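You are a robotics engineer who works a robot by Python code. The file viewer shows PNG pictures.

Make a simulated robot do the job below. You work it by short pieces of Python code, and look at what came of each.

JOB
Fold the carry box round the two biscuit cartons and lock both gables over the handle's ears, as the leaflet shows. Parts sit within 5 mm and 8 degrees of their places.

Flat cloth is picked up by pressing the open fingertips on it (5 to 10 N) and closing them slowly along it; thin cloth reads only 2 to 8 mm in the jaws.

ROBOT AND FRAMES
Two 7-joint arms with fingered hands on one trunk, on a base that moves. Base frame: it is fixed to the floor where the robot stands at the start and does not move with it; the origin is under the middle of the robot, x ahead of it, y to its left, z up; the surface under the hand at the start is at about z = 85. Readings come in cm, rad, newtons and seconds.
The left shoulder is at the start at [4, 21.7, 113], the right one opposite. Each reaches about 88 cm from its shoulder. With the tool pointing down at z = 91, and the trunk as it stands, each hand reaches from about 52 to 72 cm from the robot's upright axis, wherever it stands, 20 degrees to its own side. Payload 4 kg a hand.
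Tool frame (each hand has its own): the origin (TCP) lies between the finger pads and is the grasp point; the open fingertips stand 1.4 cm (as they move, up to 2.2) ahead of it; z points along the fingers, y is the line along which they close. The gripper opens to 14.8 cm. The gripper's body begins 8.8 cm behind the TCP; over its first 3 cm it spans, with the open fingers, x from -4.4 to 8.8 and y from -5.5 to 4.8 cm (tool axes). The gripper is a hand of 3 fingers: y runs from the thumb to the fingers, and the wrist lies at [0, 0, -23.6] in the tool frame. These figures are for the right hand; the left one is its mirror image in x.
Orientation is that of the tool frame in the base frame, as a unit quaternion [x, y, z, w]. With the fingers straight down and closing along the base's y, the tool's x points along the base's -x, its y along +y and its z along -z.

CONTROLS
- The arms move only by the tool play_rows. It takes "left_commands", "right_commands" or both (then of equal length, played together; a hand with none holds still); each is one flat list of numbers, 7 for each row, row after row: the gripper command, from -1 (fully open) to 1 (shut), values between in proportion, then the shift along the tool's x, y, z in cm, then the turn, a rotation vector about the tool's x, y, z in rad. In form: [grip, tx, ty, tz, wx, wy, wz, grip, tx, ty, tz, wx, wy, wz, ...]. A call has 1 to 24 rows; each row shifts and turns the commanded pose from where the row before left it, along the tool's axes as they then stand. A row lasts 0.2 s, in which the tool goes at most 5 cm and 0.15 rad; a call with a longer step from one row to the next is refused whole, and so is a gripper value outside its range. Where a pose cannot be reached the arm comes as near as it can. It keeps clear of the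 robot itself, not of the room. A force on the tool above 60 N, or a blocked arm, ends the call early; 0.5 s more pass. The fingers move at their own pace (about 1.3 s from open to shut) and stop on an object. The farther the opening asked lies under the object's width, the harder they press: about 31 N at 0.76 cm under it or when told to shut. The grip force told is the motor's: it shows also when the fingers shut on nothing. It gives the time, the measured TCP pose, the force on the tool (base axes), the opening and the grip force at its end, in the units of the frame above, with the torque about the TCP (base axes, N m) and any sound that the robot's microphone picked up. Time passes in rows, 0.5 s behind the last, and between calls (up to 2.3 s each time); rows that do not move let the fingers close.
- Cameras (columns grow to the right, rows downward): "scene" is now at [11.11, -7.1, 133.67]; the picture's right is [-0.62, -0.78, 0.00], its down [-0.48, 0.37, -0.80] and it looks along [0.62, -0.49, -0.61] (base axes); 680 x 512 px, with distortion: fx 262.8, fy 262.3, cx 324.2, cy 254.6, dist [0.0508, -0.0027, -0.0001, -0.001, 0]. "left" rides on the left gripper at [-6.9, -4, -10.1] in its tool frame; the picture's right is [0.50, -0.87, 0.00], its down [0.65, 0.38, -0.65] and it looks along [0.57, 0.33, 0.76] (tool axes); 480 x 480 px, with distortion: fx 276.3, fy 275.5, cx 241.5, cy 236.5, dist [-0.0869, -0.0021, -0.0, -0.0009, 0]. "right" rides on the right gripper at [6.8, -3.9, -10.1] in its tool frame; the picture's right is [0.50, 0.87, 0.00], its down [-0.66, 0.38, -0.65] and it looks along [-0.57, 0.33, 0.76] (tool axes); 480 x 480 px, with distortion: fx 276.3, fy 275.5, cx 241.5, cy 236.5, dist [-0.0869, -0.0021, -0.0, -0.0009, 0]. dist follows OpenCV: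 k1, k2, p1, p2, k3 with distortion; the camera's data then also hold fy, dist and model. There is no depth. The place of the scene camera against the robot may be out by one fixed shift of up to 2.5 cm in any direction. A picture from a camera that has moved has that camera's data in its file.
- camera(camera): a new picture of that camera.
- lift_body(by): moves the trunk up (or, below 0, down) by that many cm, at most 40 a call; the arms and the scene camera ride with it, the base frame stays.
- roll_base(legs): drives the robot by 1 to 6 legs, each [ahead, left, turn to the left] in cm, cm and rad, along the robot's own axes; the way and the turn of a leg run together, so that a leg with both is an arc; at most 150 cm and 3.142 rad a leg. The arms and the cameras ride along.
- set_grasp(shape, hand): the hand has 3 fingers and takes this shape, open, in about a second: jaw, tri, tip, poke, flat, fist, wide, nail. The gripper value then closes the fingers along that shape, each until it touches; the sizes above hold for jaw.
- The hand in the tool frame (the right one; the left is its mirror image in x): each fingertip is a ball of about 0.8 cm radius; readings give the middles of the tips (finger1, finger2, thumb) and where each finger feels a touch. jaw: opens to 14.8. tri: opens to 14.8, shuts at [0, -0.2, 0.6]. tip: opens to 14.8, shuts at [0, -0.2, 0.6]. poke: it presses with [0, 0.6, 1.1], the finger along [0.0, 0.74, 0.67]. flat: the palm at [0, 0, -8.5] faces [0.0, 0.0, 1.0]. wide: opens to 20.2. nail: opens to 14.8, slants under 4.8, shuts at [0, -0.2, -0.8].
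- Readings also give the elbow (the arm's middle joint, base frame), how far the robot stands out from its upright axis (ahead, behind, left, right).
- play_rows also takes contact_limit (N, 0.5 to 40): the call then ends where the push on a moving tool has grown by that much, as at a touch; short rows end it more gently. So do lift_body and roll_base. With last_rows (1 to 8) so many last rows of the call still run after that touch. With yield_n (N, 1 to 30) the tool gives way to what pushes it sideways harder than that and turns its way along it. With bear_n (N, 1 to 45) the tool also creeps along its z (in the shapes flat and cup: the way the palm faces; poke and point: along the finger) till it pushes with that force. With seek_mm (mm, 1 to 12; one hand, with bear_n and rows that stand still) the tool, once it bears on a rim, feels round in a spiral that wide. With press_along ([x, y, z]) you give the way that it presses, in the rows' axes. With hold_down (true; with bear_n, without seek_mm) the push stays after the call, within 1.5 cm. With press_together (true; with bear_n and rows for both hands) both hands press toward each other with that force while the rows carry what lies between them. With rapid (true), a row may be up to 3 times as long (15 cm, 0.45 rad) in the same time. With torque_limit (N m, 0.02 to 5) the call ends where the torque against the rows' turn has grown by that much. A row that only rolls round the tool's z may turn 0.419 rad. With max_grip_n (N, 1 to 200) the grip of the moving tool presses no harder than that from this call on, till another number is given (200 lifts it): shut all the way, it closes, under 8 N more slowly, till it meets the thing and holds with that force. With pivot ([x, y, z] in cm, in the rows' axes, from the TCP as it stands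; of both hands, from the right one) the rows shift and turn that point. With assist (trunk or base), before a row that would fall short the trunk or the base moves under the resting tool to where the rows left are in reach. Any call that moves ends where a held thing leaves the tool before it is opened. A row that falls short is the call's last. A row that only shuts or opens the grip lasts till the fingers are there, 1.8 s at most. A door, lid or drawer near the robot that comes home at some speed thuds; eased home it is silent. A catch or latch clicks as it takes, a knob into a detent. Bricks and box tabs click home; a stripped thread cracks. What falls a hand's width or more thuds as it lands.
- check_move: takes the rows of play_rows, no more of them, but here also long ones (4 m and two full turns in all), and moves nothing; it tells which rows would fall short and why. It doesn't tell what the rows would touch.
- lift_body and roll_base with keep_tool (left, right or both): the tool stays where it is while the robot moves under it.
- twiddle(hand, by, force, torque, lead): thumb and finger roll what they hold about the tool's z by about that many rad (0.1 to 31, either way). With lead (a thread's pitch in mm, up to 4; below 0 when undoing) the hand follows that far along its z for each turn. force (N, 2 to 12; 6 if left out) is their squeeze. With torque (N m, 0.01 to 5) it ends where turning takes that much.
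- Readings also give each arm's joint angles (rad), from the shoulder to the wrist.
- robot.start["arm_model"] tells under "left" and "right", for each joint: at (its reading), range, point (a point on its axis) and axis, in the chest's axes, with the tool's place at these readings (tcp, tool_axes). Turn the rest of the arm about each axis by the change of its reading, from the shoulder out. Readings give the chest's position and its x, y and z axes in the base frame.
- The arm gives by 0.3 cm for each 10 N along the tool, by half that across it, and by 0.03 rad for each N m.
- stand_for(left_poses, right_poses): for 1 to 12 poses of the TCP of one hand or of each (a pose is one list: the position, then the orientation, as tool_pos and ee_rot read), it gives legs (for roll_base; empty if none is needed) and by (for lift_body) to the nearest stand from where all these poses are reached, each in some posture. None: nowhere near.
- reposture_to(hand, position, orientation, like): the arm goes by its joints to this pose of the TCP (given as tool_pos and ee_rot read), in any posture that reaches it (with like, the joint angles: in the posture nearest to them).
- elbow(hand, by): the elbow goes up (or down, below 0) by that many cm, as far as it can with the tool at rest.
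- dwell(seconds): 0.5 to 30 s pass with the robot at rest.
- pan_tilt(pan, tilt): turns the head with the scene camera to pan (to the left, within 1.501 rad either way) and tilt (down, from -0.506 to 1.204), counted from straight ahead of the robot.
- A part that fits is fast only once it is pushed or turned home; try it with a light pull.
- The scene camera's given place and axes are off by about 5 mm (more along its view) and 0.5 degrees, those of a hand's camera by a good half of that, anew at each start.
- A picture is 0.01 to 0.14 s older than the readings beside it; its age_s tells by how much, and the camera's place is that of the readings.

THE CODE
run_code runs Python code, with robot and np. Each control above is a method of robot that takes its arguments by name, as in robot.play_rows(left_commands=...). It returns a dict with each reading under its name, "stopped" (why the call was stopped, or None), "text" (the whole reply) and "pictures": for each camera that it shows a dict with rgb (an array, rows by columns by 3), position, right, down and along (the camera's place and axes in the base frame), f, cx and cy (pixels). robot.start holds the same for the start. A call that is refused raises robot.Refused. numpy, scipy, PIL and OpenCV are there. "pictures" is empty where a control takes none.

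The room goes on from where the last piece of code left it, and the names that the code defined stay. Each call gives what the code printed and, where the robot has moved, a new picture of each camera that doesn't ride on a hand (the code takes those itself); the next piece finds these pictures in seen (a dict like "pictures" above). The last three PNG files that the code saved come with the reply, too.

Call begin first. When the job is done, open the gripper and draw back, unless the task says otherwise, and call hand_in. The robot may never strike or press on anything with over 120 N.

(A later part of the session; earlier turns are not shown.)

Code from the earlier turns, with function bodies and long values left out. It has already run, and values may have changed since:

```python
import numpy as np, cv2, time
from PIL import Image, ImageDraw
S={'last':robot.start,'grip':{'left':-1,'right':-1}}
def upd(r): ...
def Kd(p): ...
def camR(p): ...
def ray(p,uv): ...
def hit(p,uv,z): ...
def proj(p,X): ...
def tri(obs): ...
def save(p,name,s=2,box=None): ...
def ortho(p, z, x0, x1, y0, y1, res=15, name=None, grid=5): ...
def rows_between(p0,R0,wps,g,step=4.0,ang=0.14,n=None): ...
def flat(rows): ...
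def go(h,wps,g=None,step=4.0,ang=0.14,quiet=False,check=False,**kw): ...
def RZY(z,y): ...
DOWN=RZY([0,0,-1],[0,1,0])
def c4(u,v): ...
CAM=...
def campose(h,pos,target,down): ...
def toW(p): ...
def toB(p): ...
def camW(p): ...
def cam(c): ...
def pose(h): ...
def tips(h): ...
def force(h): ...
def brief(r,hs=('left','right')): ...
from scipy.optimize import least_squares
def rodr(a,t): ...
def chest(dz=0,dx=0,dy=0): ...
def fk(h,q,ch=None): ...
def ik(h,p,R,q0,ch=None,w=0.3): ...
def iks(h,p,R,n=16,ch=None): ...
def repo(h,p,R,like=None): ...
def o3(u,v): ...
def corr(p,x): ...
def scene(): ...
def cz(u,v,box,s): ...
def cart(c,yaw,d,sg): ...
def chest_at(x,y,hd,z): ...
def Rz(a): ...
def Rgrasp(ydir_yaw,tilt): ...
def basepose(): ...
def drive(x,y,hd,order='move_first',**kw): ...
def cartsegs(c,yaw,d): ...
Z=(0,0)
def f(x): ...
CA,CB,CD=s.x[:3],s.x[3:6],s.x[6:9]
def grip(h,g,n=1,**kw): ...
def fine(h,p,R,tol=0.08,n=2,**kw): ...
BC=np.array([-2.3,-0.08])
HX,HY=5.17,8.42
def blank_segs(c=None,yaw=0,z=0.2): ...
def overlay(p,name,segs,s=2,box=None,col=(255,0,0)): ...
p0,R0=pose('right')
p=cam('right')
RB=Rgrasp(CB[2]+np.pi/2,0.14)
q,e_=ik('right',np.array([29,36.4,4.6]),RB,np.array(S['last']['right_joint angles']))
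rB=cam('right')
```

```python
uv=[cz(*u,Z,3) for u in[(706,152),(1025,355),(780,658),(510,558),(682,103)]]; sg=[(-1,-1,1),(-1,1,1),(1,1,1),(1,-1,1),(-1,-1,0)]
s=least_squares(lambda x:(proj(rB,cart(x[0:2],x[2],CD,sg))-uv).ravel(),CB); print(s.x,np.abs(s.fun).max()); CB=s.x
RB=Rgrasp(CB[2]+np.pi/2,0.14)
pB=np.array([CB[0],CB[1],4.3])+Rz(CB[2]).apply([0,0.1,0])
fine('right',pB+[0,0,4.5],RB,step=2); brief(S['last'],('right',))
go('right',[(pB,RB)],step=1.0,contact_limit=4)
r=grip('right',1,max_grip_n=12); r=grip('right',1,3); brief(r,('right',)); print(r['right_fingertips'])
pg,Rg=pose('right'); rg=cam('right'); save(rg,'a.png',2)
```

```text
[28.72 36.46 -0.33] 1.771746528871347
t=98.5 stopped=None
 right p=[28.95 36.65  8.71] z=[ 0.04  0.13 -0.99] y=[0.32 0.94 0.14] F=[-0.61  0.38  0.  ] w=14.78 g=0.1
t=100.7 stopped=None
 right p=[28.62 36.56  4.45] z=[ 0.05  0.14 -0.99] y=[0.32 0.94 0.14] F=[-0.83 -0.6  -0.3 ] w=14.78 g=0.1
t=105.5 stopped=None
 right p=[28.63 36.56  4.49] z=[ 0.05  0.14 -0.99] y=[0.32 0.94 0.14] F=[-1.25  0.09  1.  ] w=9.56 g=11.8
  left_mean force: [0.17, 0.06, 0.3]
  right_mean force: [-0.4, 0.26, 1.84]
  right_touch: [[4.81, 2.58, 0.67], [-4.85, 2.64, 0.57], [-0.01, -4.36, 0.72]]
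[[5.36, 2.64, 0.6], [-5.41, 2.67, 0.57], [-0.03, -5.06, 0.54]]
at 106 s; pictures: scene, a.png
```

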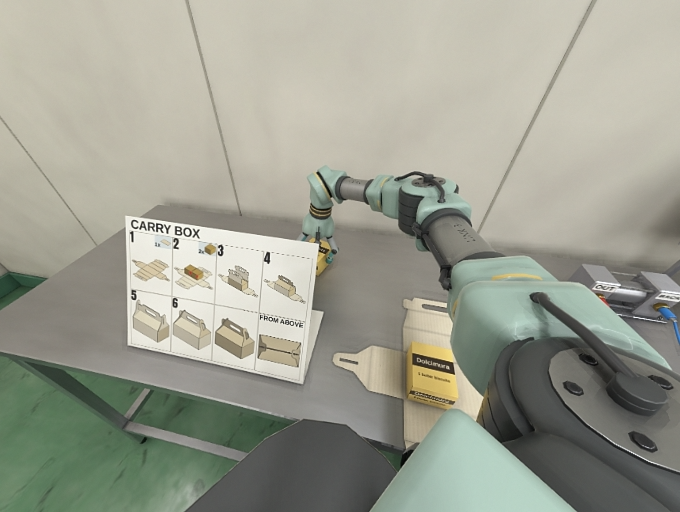

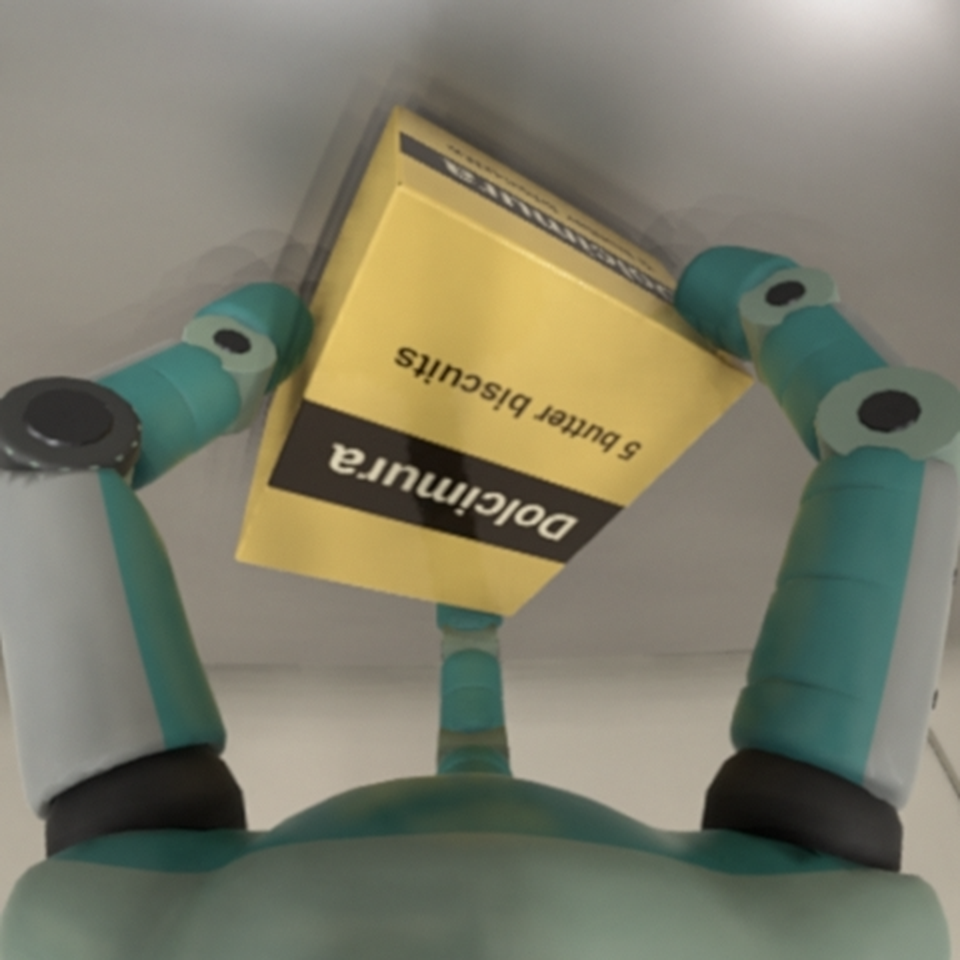

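```python
go('right',[(pg+[0,0,3],Rg)],step=1.0,quiet=True)
go('right',[(pg+[0,-4,11],Rg),([24,12,17],Rg)],step=2.5)
drive(-54,6,0.7)
upd(robot.pan_tilt(pan=-0.75,tilt=0.75))
rg2=cam('right'); save(rg2,'a.png',2); brief(S['last'],('right',))
```

```text
t=109.9 stopped=None
 right p=[23.74 12.19 16.84] z=[ 0.05  0.14 -0.99] y=[0.33 0.93 0.14] F=[ 0.44 -0.24  0.3 ] w=9.55 g=12.2
  right_touch: [[4.69, 2.67, 0.64], [-4.89, 2.72, 0.59], [-0.05, -4.33, 0.68]]
base [-54.24   5.53   0.7 ] None
t=113.8 stopped=None
 right p=[ 11.38 -12.67  16.94] z=[ 0.08  0.12 -0.99] y=[0.52 0.84 0.15] F=[ 0.85  0.06 -0.5 ] w=9.54 g=12.1
  right_touch: [[4.61, 2.69, 0.53], [-4.95, 2.69, 0.67], [0.07, -4.25, 0.73]]
at 114 s; pictures: scene, a.png
```

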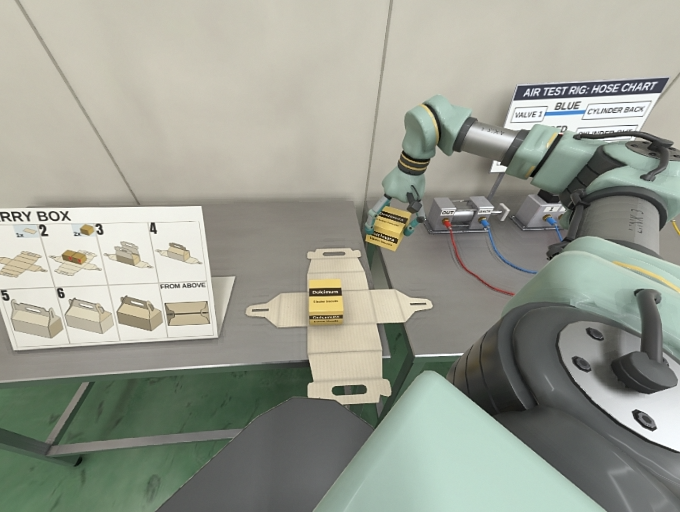

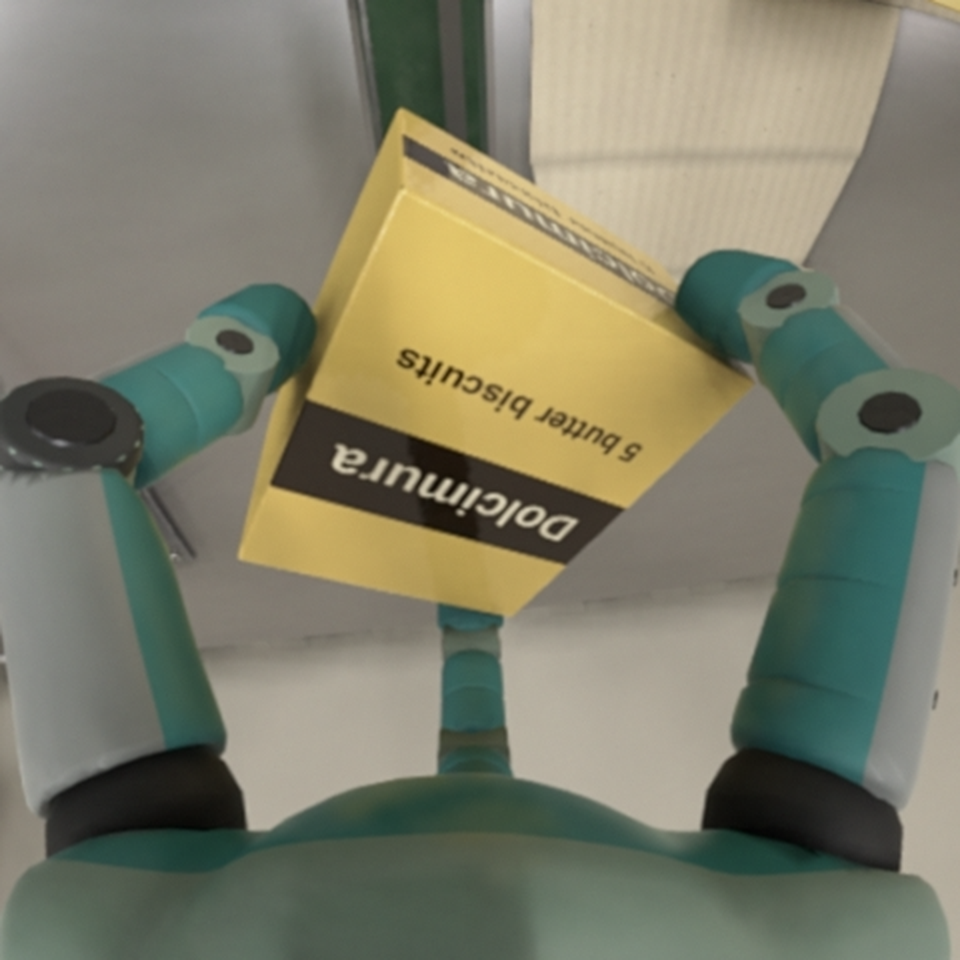

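```python
uv=[cz(*u,Z,2) for u in[(400,186),(753,378),(511,615),(236,559),(398,106)]]; sg=[(-1,-1,1),(-1,1,1),(1,1,1),(1,-1,1),(-1,-1,0)]
s=least_squares(lambda x:(proj(rg,cart([x[0],x[1],x[3]],x[2],CD,sg))-uv).ravel(),np.r_[CB,0]); print(s.x,np.abs(s.fun).max())
cinB=Rg.inv().apply([s.x[0],s.x[1],0]-pg)+[-0.06,0.03,0]; RinB=Rg.inv()*Rz(s.x[2]); print(cinB)
RP2=RinB.inv()
def pl(y,z,x=0): return np.array([BC[0]+x,BC[1]+y,0.2+z])-RP2.apply(cinB)
go('right',[(pl(-6,9),RP2)],step=3)
fine('right',pl(-5.2,7),RP2)
go('right',[(pl(-5.2,0.7),RP2)],step=1,contact_limit=3)
p=cam('right'); p0,R0=pose('right'); c=p0+R0.apply(cinB); print(c-[BC[0],BC[1],0])
overlay(p,'a.png',blank_segs()+cartsegs([BC[0],BC[1]+3.9,0.2],0,CD),3)
```

```text
[28.63 36.13 -0.32  0.08] 0.9392629734605009
[-0.2  -1.02  4.38]
t=115.5 stopped=None
 right p=[-2.45 -5.62 13.92] z=[ 0.    0.14 -0.99] y=[0.   0.99 0.14] F=[-0.02 -0.67 -0.7 ] w=9.50 g=12.1
  right_touch: [[4.72, 2.8, 0.6], [-4.93, 2.67, 0.59], [-0.01, -4.31, 0.67]]
t=120.3 stopped=None
 right p=[-2.59 -4.74  5.51] z=[-0.01  0.15 -0.99] y=[-0.    0.99  0.15] F=[ 0.31 -0.19 -0.2 ] w=9.51 g=12.3
  right_touch: [[4.71, 2.8, 0.53], [-4.8, 2.78, 0.6], [0.0, -4.31, 0.69]]
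[-0.11 -5.03  1.02]
at 120 s; pictures: scene, a.png
```

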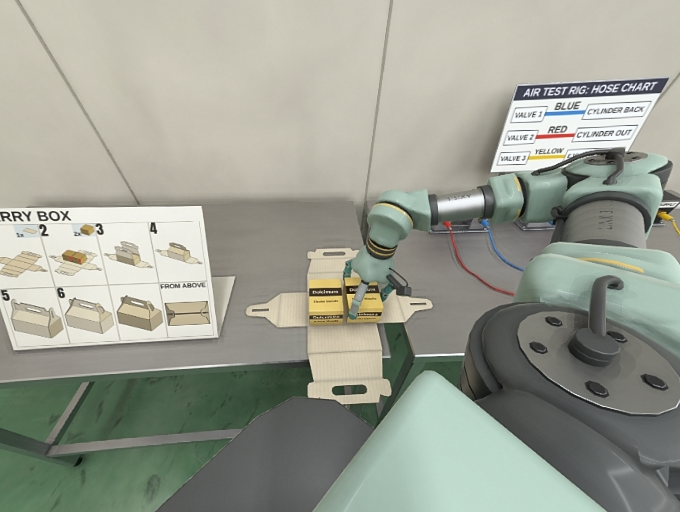

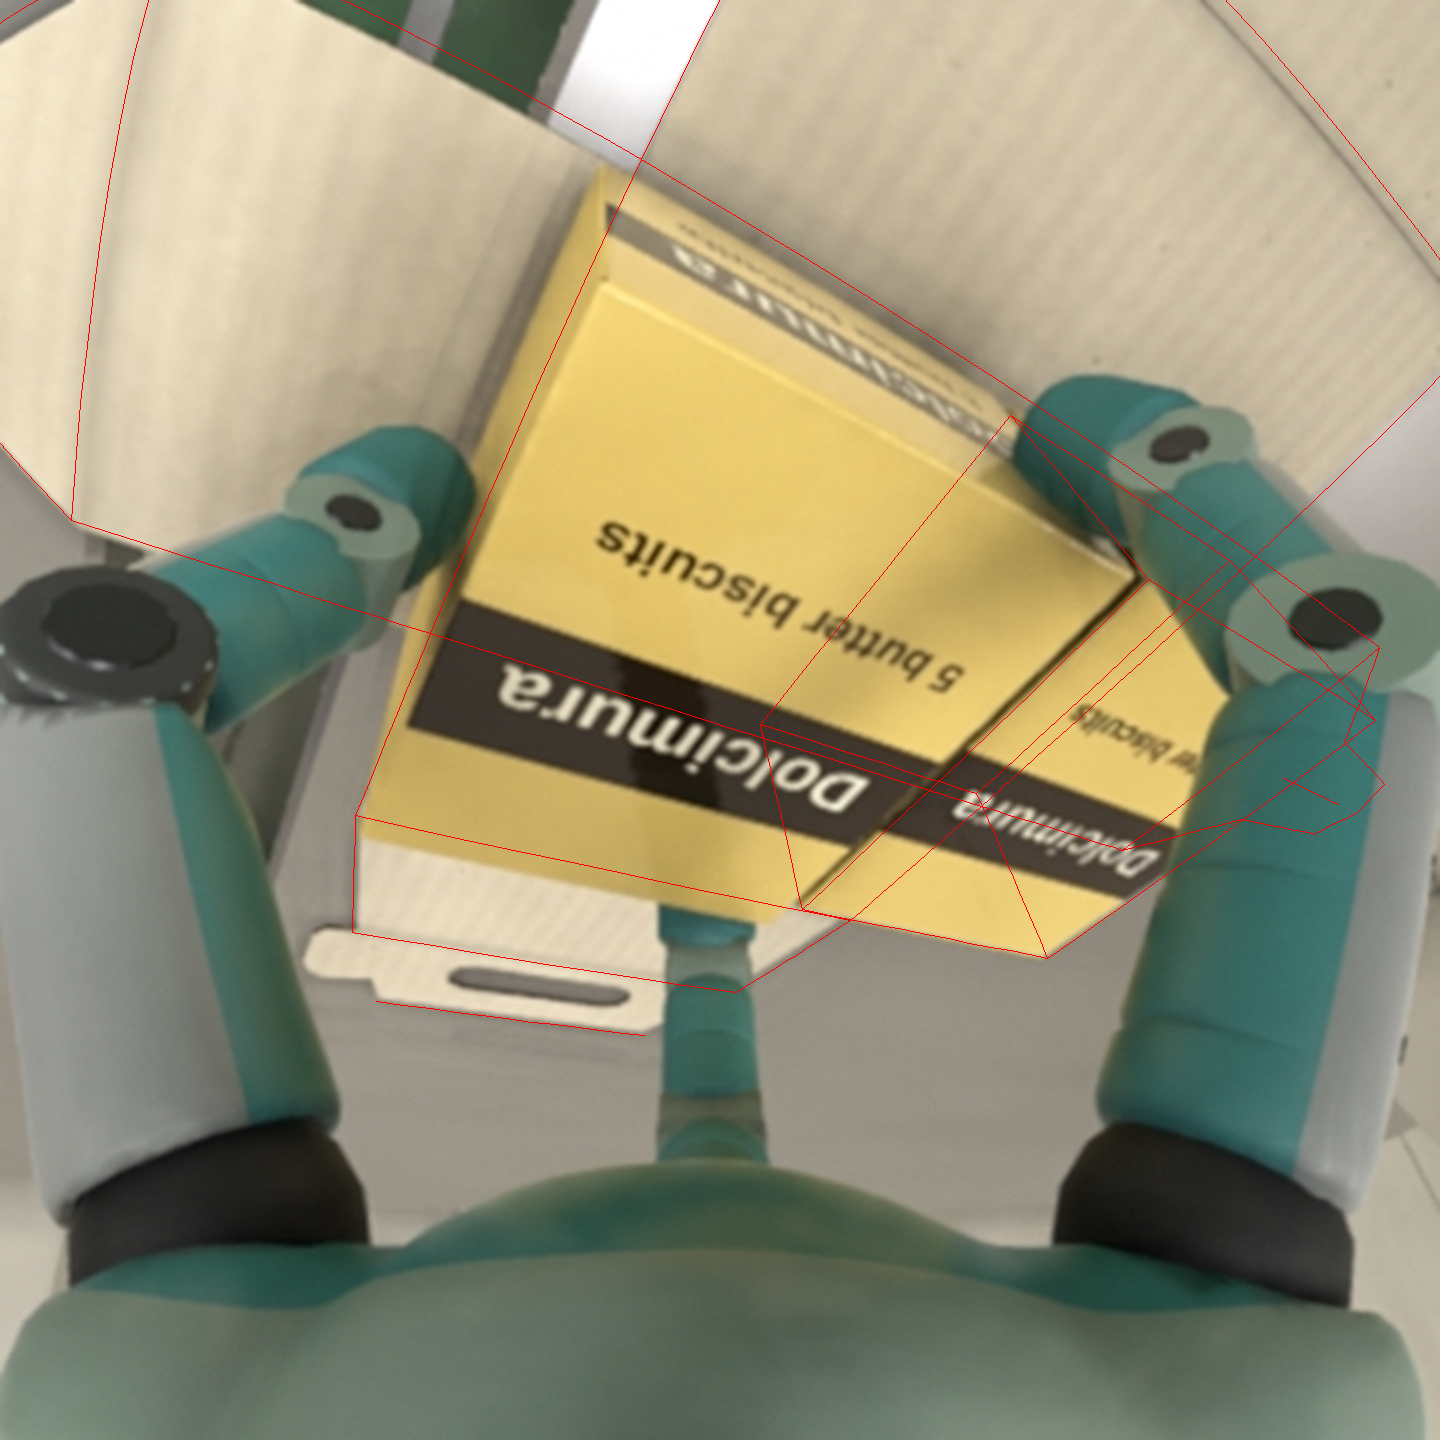

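```python
fine('right',pl(-4.05,0.35,0.08),RP2,step=0.5,n=1); brief(S['last'],('right',))
p0,R0=pose('right'); print(p0+R0.apply(cinB)-[BC[0],BC[1],0])
r=go('right',[(p0+[0,0,-1.0],R0)],step=0.2,contact_limit=2.5)
p0,R0=pose('right'); print(p0+R0.apply(cinB)-[BC[0],BC[1],0])
if r['stopped']:
    for g in(-0.3,-0.5,-0.7,-1): grip('right',g)
    go('right',[(p0+[0,-0.5,6],R0)],step=2); go('right',[([-1,0,19],DOWN)])
    p=cam('right'); overlay(p,'a.png',blank_segs()+cartsegs([BC[0],BC[1]+4.0,0.2],0,CD)+cartsegs([BC[0],BC[1]-4.0,0.2],0,CD),3)
```

```text
t=121.3 stopped=None
 right p=[-2.5  -3.75  4.95] z=[ 0.    0.14 -0.99] y=[0.01 0.99 0.14] F=[-0.41 -0.3  -1.4 ] w=9.52 g=12.3
  right_touch: [[4.7, 2.71, 0.6], [-4.77, 2.72, 0.64], [0.05, -4.3, 0.73]]
[ 0.02 -4.07  0.47]
t=122.5 stopped=stopped in row 4 (right hand): the force on the tool changed by as much as was asked; the commanded pose now lies on the row's line, as far along as the tool got
 right p=[-2.24 -3.8   4.59] z=[ 0.    0.14 -0.99] y=[0.01 0.99 0.14] F=[-0.1  -0.26 -0.1 ] w=9.51 g=12.0
  right_touch: [[4.67, 2.79, 0.67], [-4.88, 2.75, 0.6], [-0.06, -4.31, 0.76]]
  stopped in row 4 (right hand): the force on the tool changed by as much as was asked; the commanded pose now lies on the row's line, as far along as the tool got
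[ 0.27 -4.12  0.11]
t=126.8 stopped=None
 right p=[-2.46 -4.39 10.61] z=[ 0.01  0.14 -0.99] y=[0.01 0.99 0.14] F=[ 0.1   0.26 -0.7 ] w=14.79 g=0.1
t=128.8 stopped=None
 right p=[-0.93  0.13 19.19] z=[ 0.  0. -1.] y=[-0.01  1.    0.  ] F=[-0.01 -0.22 -0.2 ] w=14.79 g=0.1
at 129 s; pictures: scene, a.png
```

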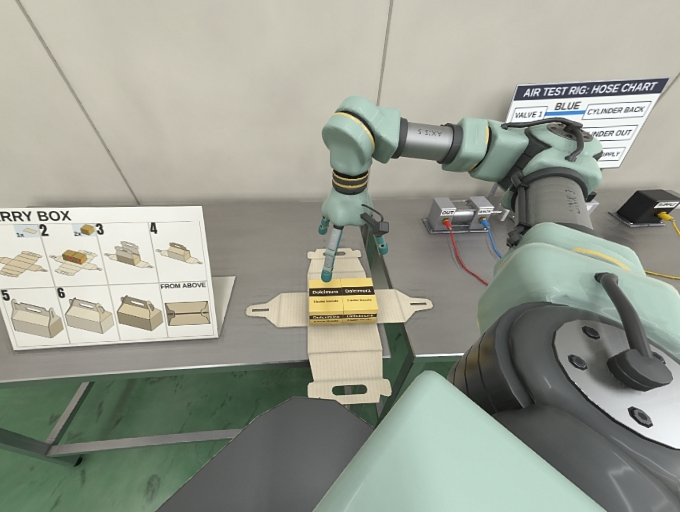

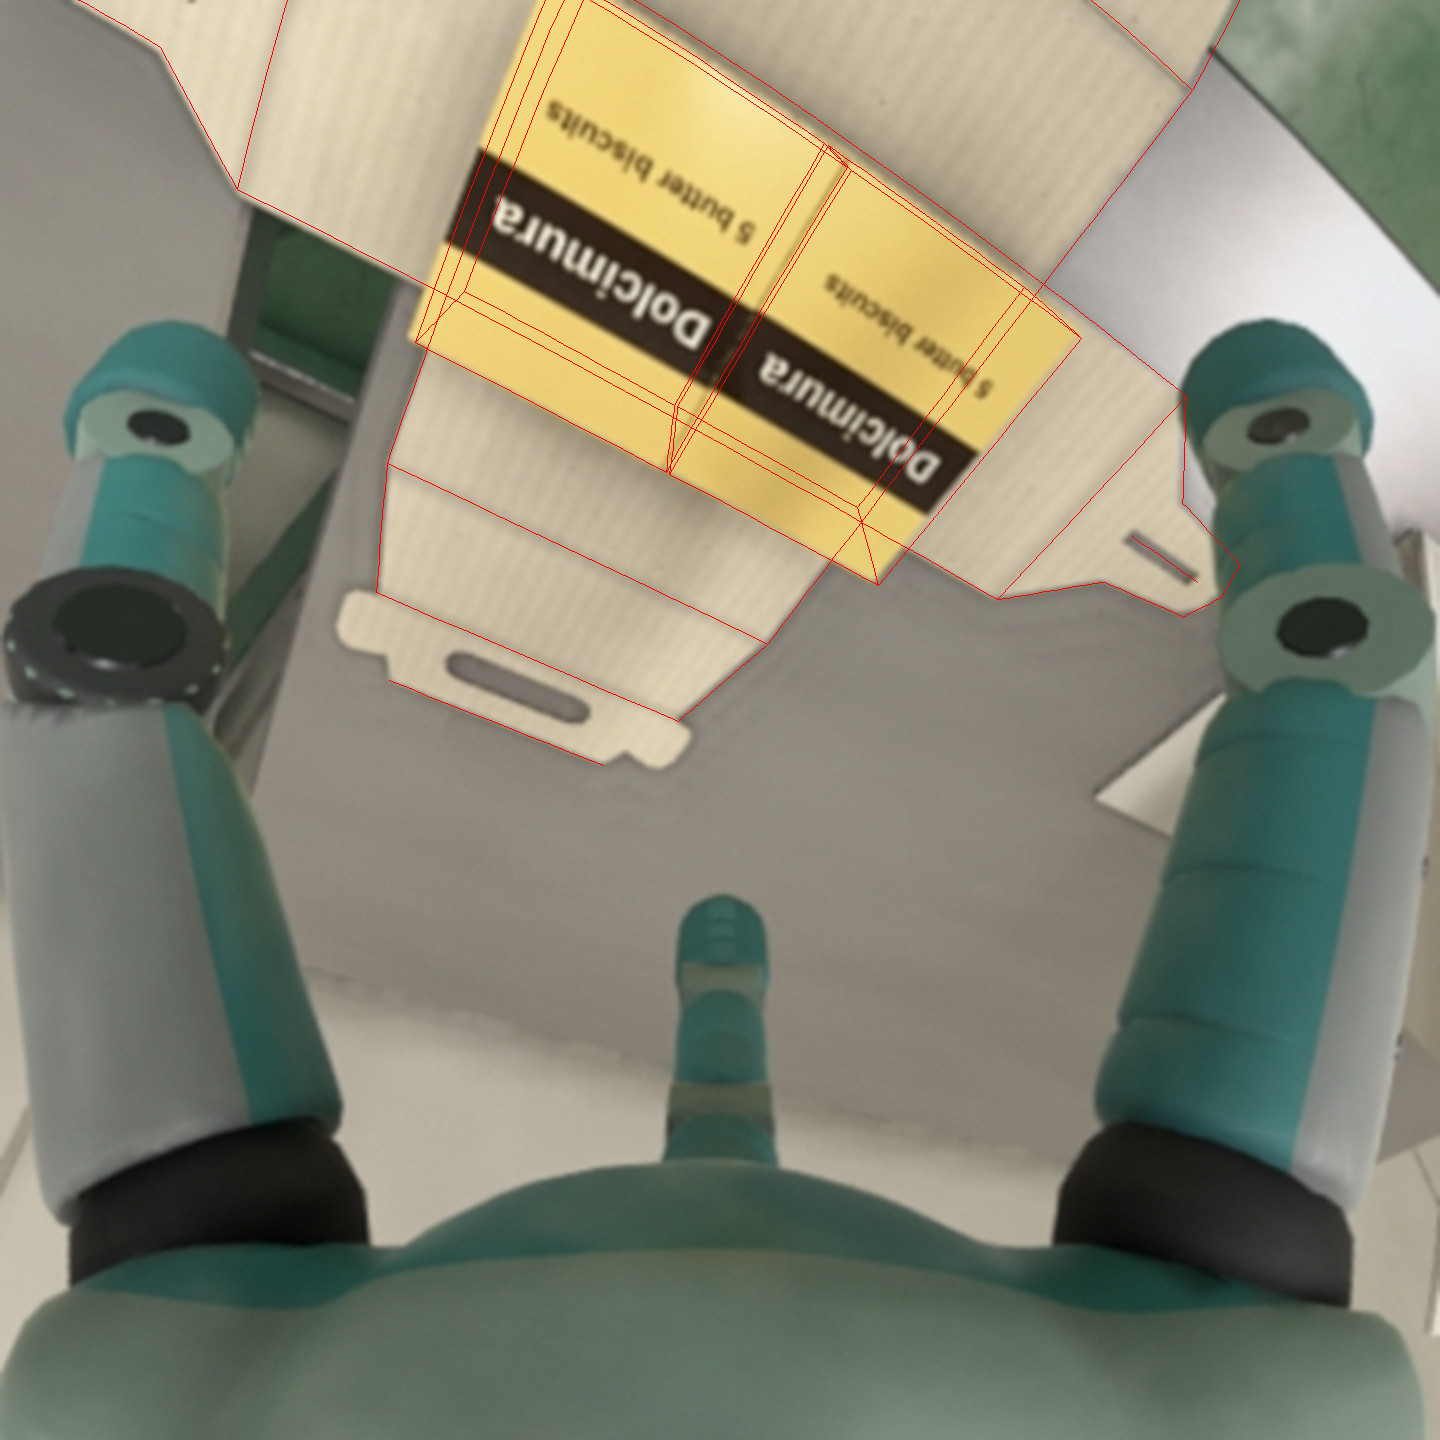

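```python
go('right',[([0,0,30],DOWN)])
drive(-52,0,0,order='turn_first')
upd(robot.pan_tilt(pan=0,tilt=0.75))
print(pose('right'))
Rside=RZY([0.35,0.7,-0.62],[0,0.6,0.8])
go('right',[([-10,-12,28],Rside)],check=True)
```

```text
t=130.0 stopped=None
 right p=[ 0.04 -0.13 29.79] z=[ 0.  0. -1.] y=[0.01 1.   0.  ] F=[-0.87  0.7  -0.7 ] w=14.79 g=0.1
base [-51.96   0.25  -0.02] None
(array([-14.9 , -39.91,  29.82]), Rotation.from_matrix(array([[-0.75,  0.66, -0.01],
                            [ 0.66,  0.75,  0.  ],
                            [ 0.01, -0.  , -1.  ]])))
every row is in reach
right fingertips at the last pose, as now bent (base frame): [[27.2, -49.5, 114.3], [37.7, -58.7, 117.3], [28.8, -61.3, 106.5]]
at 135 s; pictures: scene
```

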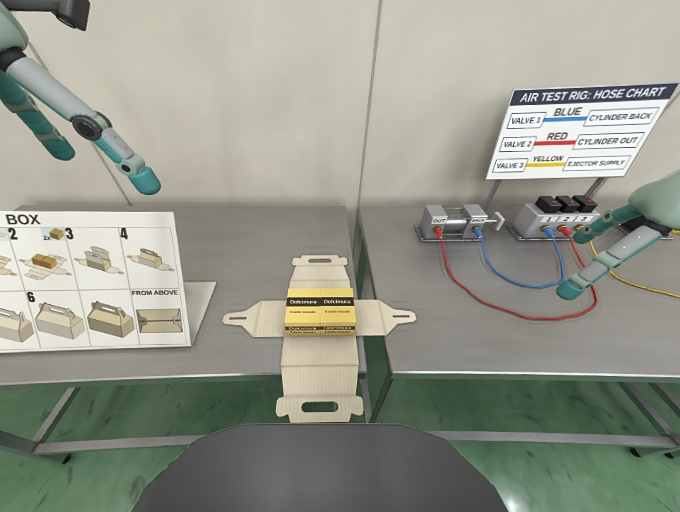

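```python
go('right',[([-12,-6,34],RZY([0,0.7,-0.7],[0,0.7,0.7]))])
def shape(h,s):
    r=upd(robot.set_grasp(shape=s,hand=h)); S['grip'][h]=-1; return r
ims=[];ims2=[]
for sh,g in(('poke',None),('flat',None),('nail',0.3),('nail',0.7),('nail',1),('tip',1),('jaw',1),('jaw',0.5)):
    if S['last']['right_shape']!=sh: r=shape('right',sh)
    if g is not None: r=grip('right',g)
    print(sh,g,r['right_grip_width'],r['right_fingertips'])
    p=scene(); u,v=proj(p,pose('right')[0]+[0,-3,3])[0].astype(int)
    ims.append(cv2.resize(p['rgb'][max(0,v-70):max(0,v-70)+140,u-70:u+70],(420,420),interpolation=cv2.INTER_CUBIC)); ims2.append(cv2.resize(cam('right')['rgb'],(420,420)))
Image.fromarray(np.vstack([np.hstack(ims[:4]),np.hstack(ims[4:])])).save('a.png')
Image.fromarray(np.vstack([np.hstack(ims2[:4]),np.hstack(ims2[4:])])).save('b.png')
```

```text
t=138.3 stopped=None
 right p=[-12.14  -6.12  34.04] z=[ 0.    0.71 -0.71] y=[-0.    0.71  0.71] F=[-0.23 -0.22  0.5 ] w=14.79 g=0.0
poke None 0.0 [[1.49, 0.93, -3.09], [-1.54, 0.81, -2.86], [0.05, 0.27, 0.51]]
flat None 14.23 [[1.4, 1.17, 1.41], [-1.71, 0.91, 1.5], [-0.03, 3.32, -0.93]]
nail 0.3 5.11 [[2.91, 1.78, -0.63], [-2.92, 1.58, -0.54], [-0.03, -3.41, -0.62]]
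nail 0.7 2.05 [[1.49, 0.9, -0.89], [-1.58, 1.0, -0.87], [-0.12, -1.8, -0.8]]
nail 1 0.0 [[0.62, 0.32, -0.73], [-0.62, 0.37, -0.89], [-0.06, -0.56, -0.81]]
tip 1 0.03 [[0.66, 0.37, 0.72], [-0.69, 0.36, 0.69], [0.01, -0.93, 0.56]]
jaw 1 0.01 [[0.71, 0.41, 0.71], [-0.74, 0.31, 0.74], [-0.02, -0.81, 0.64]]
jaw 0.5 3.51 [[2.31, 1.32, 0.62], [-2.27, 1.19, 0.64], [0.01, -2.65, 0.54]]
at 162 s; pictures: scene, a.png, b.png
```

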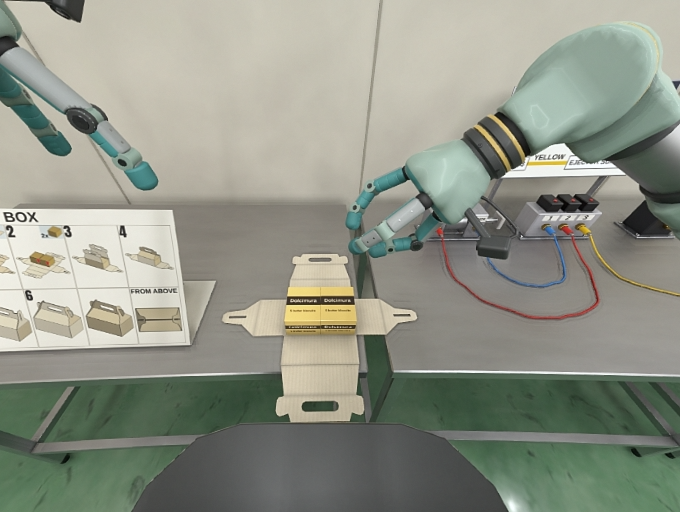

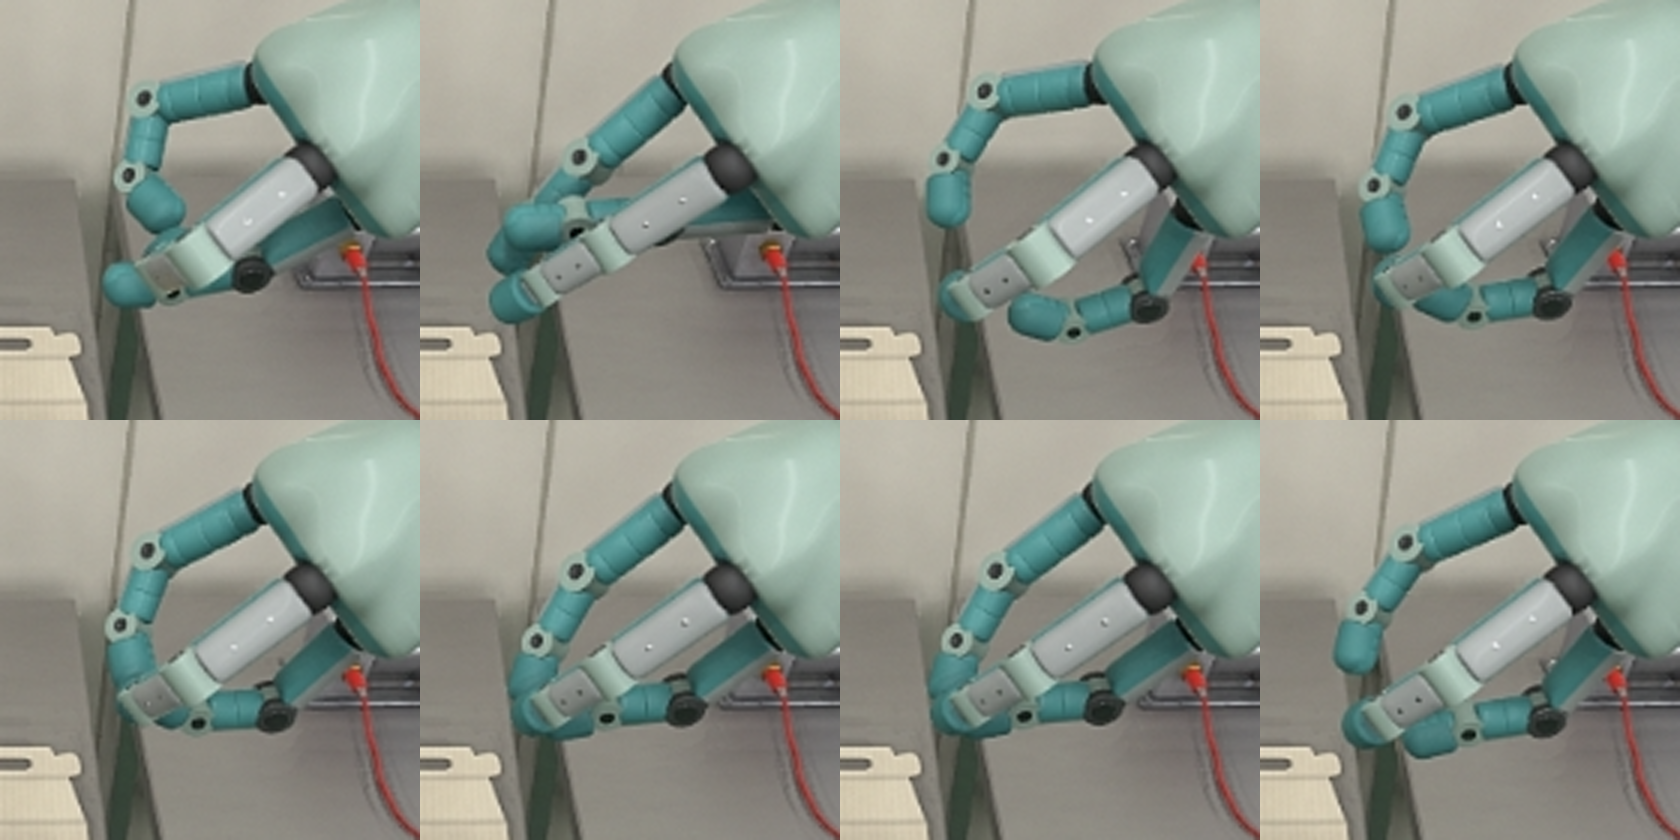

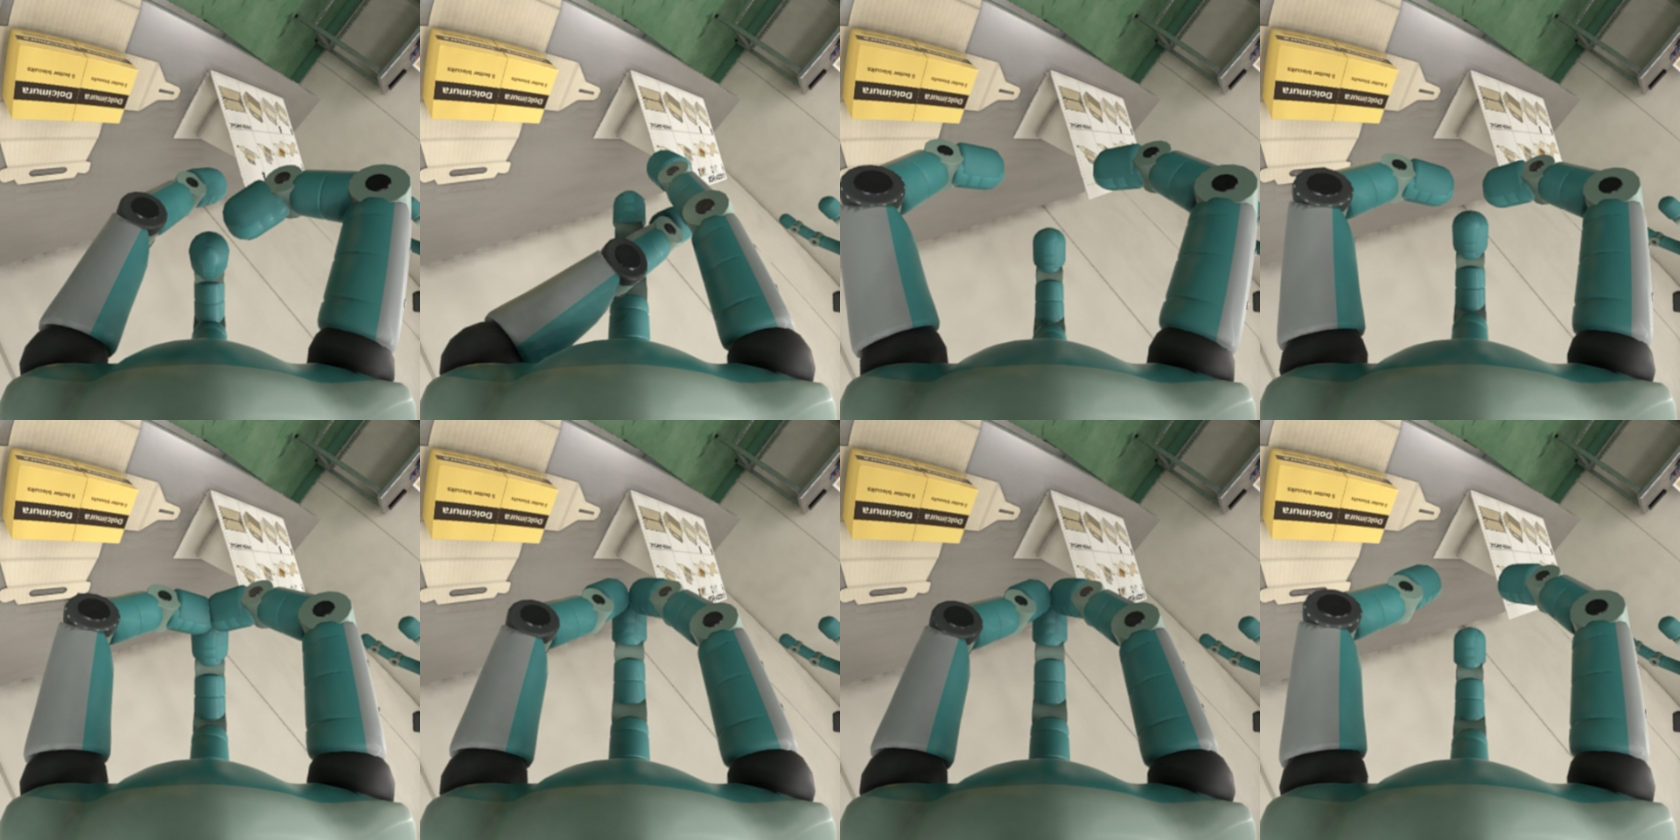

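```python
go('right',[([-8,-25,25],RZY([0,0.5,-0.87],[0,0.87,0.5]))],g=0)
LD=Rz(np.pi)*DOWN
print(pose('left')[0])
go('left',[([-12,20,36],Rz(1.6)*DOWN),([-2.2,13.5,20],LD)],g=0.5)
print(S['last']['left_joint angles'],toW(S['last']['left_elbow']))
go('left',[([-2.2,13.5,4],LD)],step=3); fine('left',np.array([-2.2,13.5,2.6]),LD); print(tips('left'))
p=cam('left'); overlay(p,'a.png',blank_segs()+cartsegs([BC[0],BC[1]+4.0,0.2],0,CD)+cartsegs([BC[0],BC[1]-4.0,0.2],0,CD),2.5)
```

```text
t=163.9 stopped=None
 right p=[ -7.83 -25.04  25.13] z=[ 0.    0.5  -0.86] y=[-0.01  0.86  0.5 ] F=[-0.53  0.2  -0.8 ] w=7.35 g=0.2
[-15.73  24.62  44.53]
t=169.2 stopped=None
 left p=[-2.21 13.24 20.18] z=[-0.    0.01 -1.  ] y=[ 0.01 -1.   -0.01] F=[-0.09 -0.04 -0.1 ] w=3.75 g=0.0
[1.595, 0.557, -1.419, 1.759, -2.267, 2.149, 2.053] [-15.1   38.12  39.56]
t=171.5 stopped=None
 left p=[-2.01 13.38  3.95] z=[ 0.01 -0.01 -1.  ] y=[-0.01 -1.    0.  ] F=[ 0.47 -0.55  0.6 ] w=3.75 g=0.1
[[-4.42 12.26  1.97]
 [ 0.06 12.2   1.88]
 [-2.27 16.14  1.93]]
at 172 s; pictures: scene, a.png
```

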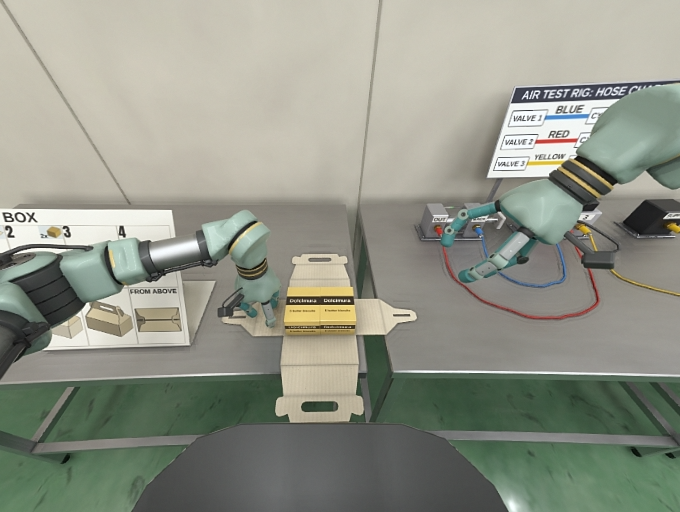

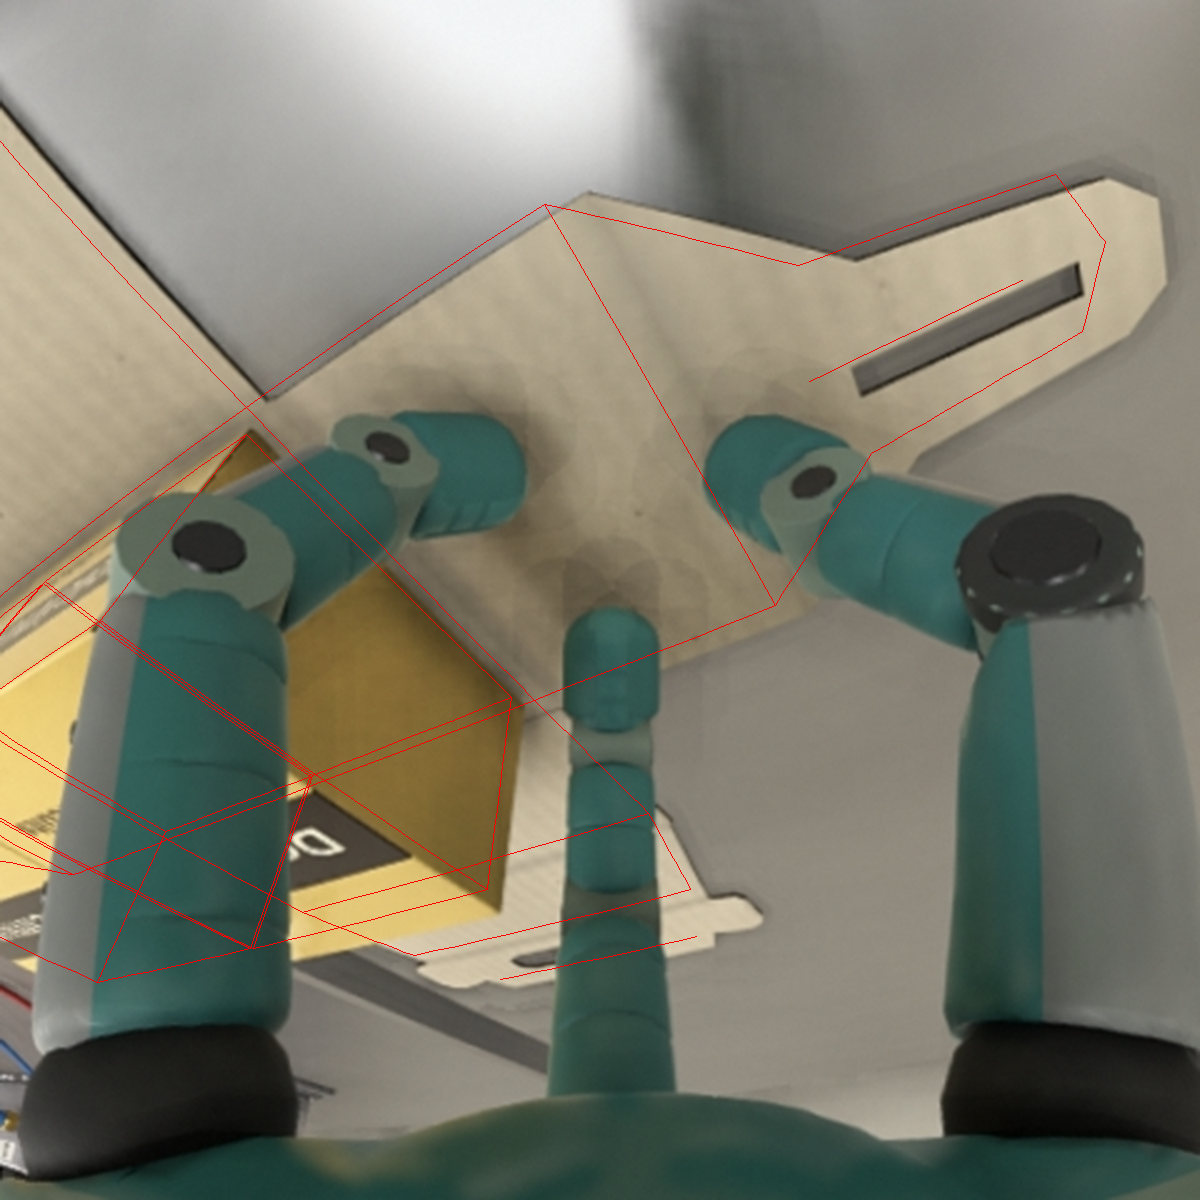

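```python
lp=p
print(lp['position'],pose('left')[0]+pose('left')[1].apply(CAM['left'][0]))
uvs=[cz(*u,Z,2.5) for u in[(268,400),(590,192),(856,260),(1164,240),(857,381),(1080,279),(658,805),(714,946),(500,911),(252,430)]]
Xs=np.array([(-HX,HY,.2),(-HX,15.55,.2),(-2.15,18.85,.2),(0,23.95,.2),(0,18.25,.2),(0,22.4,.2),(12.05,HY,.2),(22.45,5.4,.2),(4.8,7.8,5.8),(-4.7,7.8,.2)])+[BC[0],BC[1],0]
s=least_squares(lambda x:np.r_[(proj(corr(lp,x),Xs)-uvs).ravel(),x[3:]/0.01],np.zeros(6)); print(s.x[:3],s.x[3:]*57.3,s.fun)
p0,R0=pose('left')
r=go('left',[(p0+[0,0,-2.0],R0)],step=0.2,contact_limit=3); print(tips('left'))
```

```text
[-9.06 17.55 12.72] [-9.16 17.52 12.64]
[-0.18 -0.74 -0.61] [-0.41 -0.46  0.7 ] [-2.08 -0.55 -1.05 -1.69 -1.53 -0.48  0.48  1.06 -0.5  -0.08  0.33  0.17  2.74  5.49 -3.13 -2.15  2.16 -1.56  2.7   0.93 -0.71 -0.8   1.23]
t=173.9 stopped=stopped in row 7 (left hand): the force on the tool changed by as much as was asked; the commanded pose now lies on the row's line, as far along as the tool got
 left p=[-2.28 13.68  1.65] z=[-0.01 -0.   -1.  ] y=[-0. -1.  0.] F=[0.15 0.4  0.6 ] w=3.75 g=0.1
  left_touch: [None, None, [0.14, -2.9, 1.5]]
  stopped in row 7 (left hand): the force on the tool changed by as much as was asked; the commanded pose now lies on the row's line, as far along as the tool got
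[[-4.47 12.44  1.07]
 [ 0.01 12.38  0.95]
 [-2.31 16.32  1.02]]
at 174 s; pictures: scene
```

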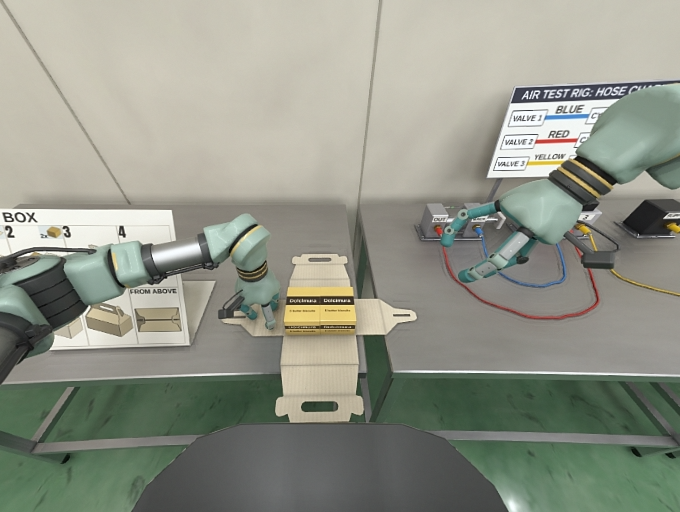

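```python
# left camera correction in its own axes
Mc=camR(lp); LCX=np.r_[Mc@s.x[:3],Mc@s.x[3:]]
def lcam():
    p=cam('left'); M=camR(p); return corr(p,np.r_[M.T@LCX[:3],M.T@LCX[3:]])
r=upd(robot.play_rows(left_commands=[0.5,0,0,0,0,0,0]*4,bear_n=8)); brief(r,('left',))
p0,R0=pose('left')
r=go('left',[(p0+[0,-3.5,0],R0)],step=0.25,bear_n=8,hold_down=True); print(tips('left'))
p=lcam(); BC2=BC+[0,-3.5]
overlay(p,'a.png',blank_segs(BC2)+cartsegs([BC2[0],BC2[1]+3.85,0.2],0,CD),2.5)
ortho(scene(),0.2,-26,26,-32,22,18,'o.png')
```

```text
t=175.3 stopped=None
 left p=[-2.26 13.53  1.72] z=[-0.  0. -1.] y=[-0. -1. -0.] F=[-1.86  0.47  9.1 ] w=3.67 g=0.1
  left_mean force: [-0.4, 1.28, 7.44]
  left_touch: [[-2.11, 1.51, 1.48], [2.13, 1.14, 1.45], [-0.01, -2.92, 1.44]]
  right_mean force: [0.15, -0.07, 0.38]
t=178.7 stopped=None
 left p=[-2.06 10.24  1.69] z=[-0. -0. -1.] y=[-0. -1.  0.] F=[-1.25  3.71  9.6 ] w=3.74 g=0.0
  left_still pressing with: 8
  left_touch: [[-2.24, 1.18, 1.42], [2.29, 1.14, 1.58], None]
[[-4.25  9.    1.11]
 [ 0.3   8.94  1.12]
 [-2.06 12.88  1.13]]
at 179 s; pictures: scene, a.png, o.png
```

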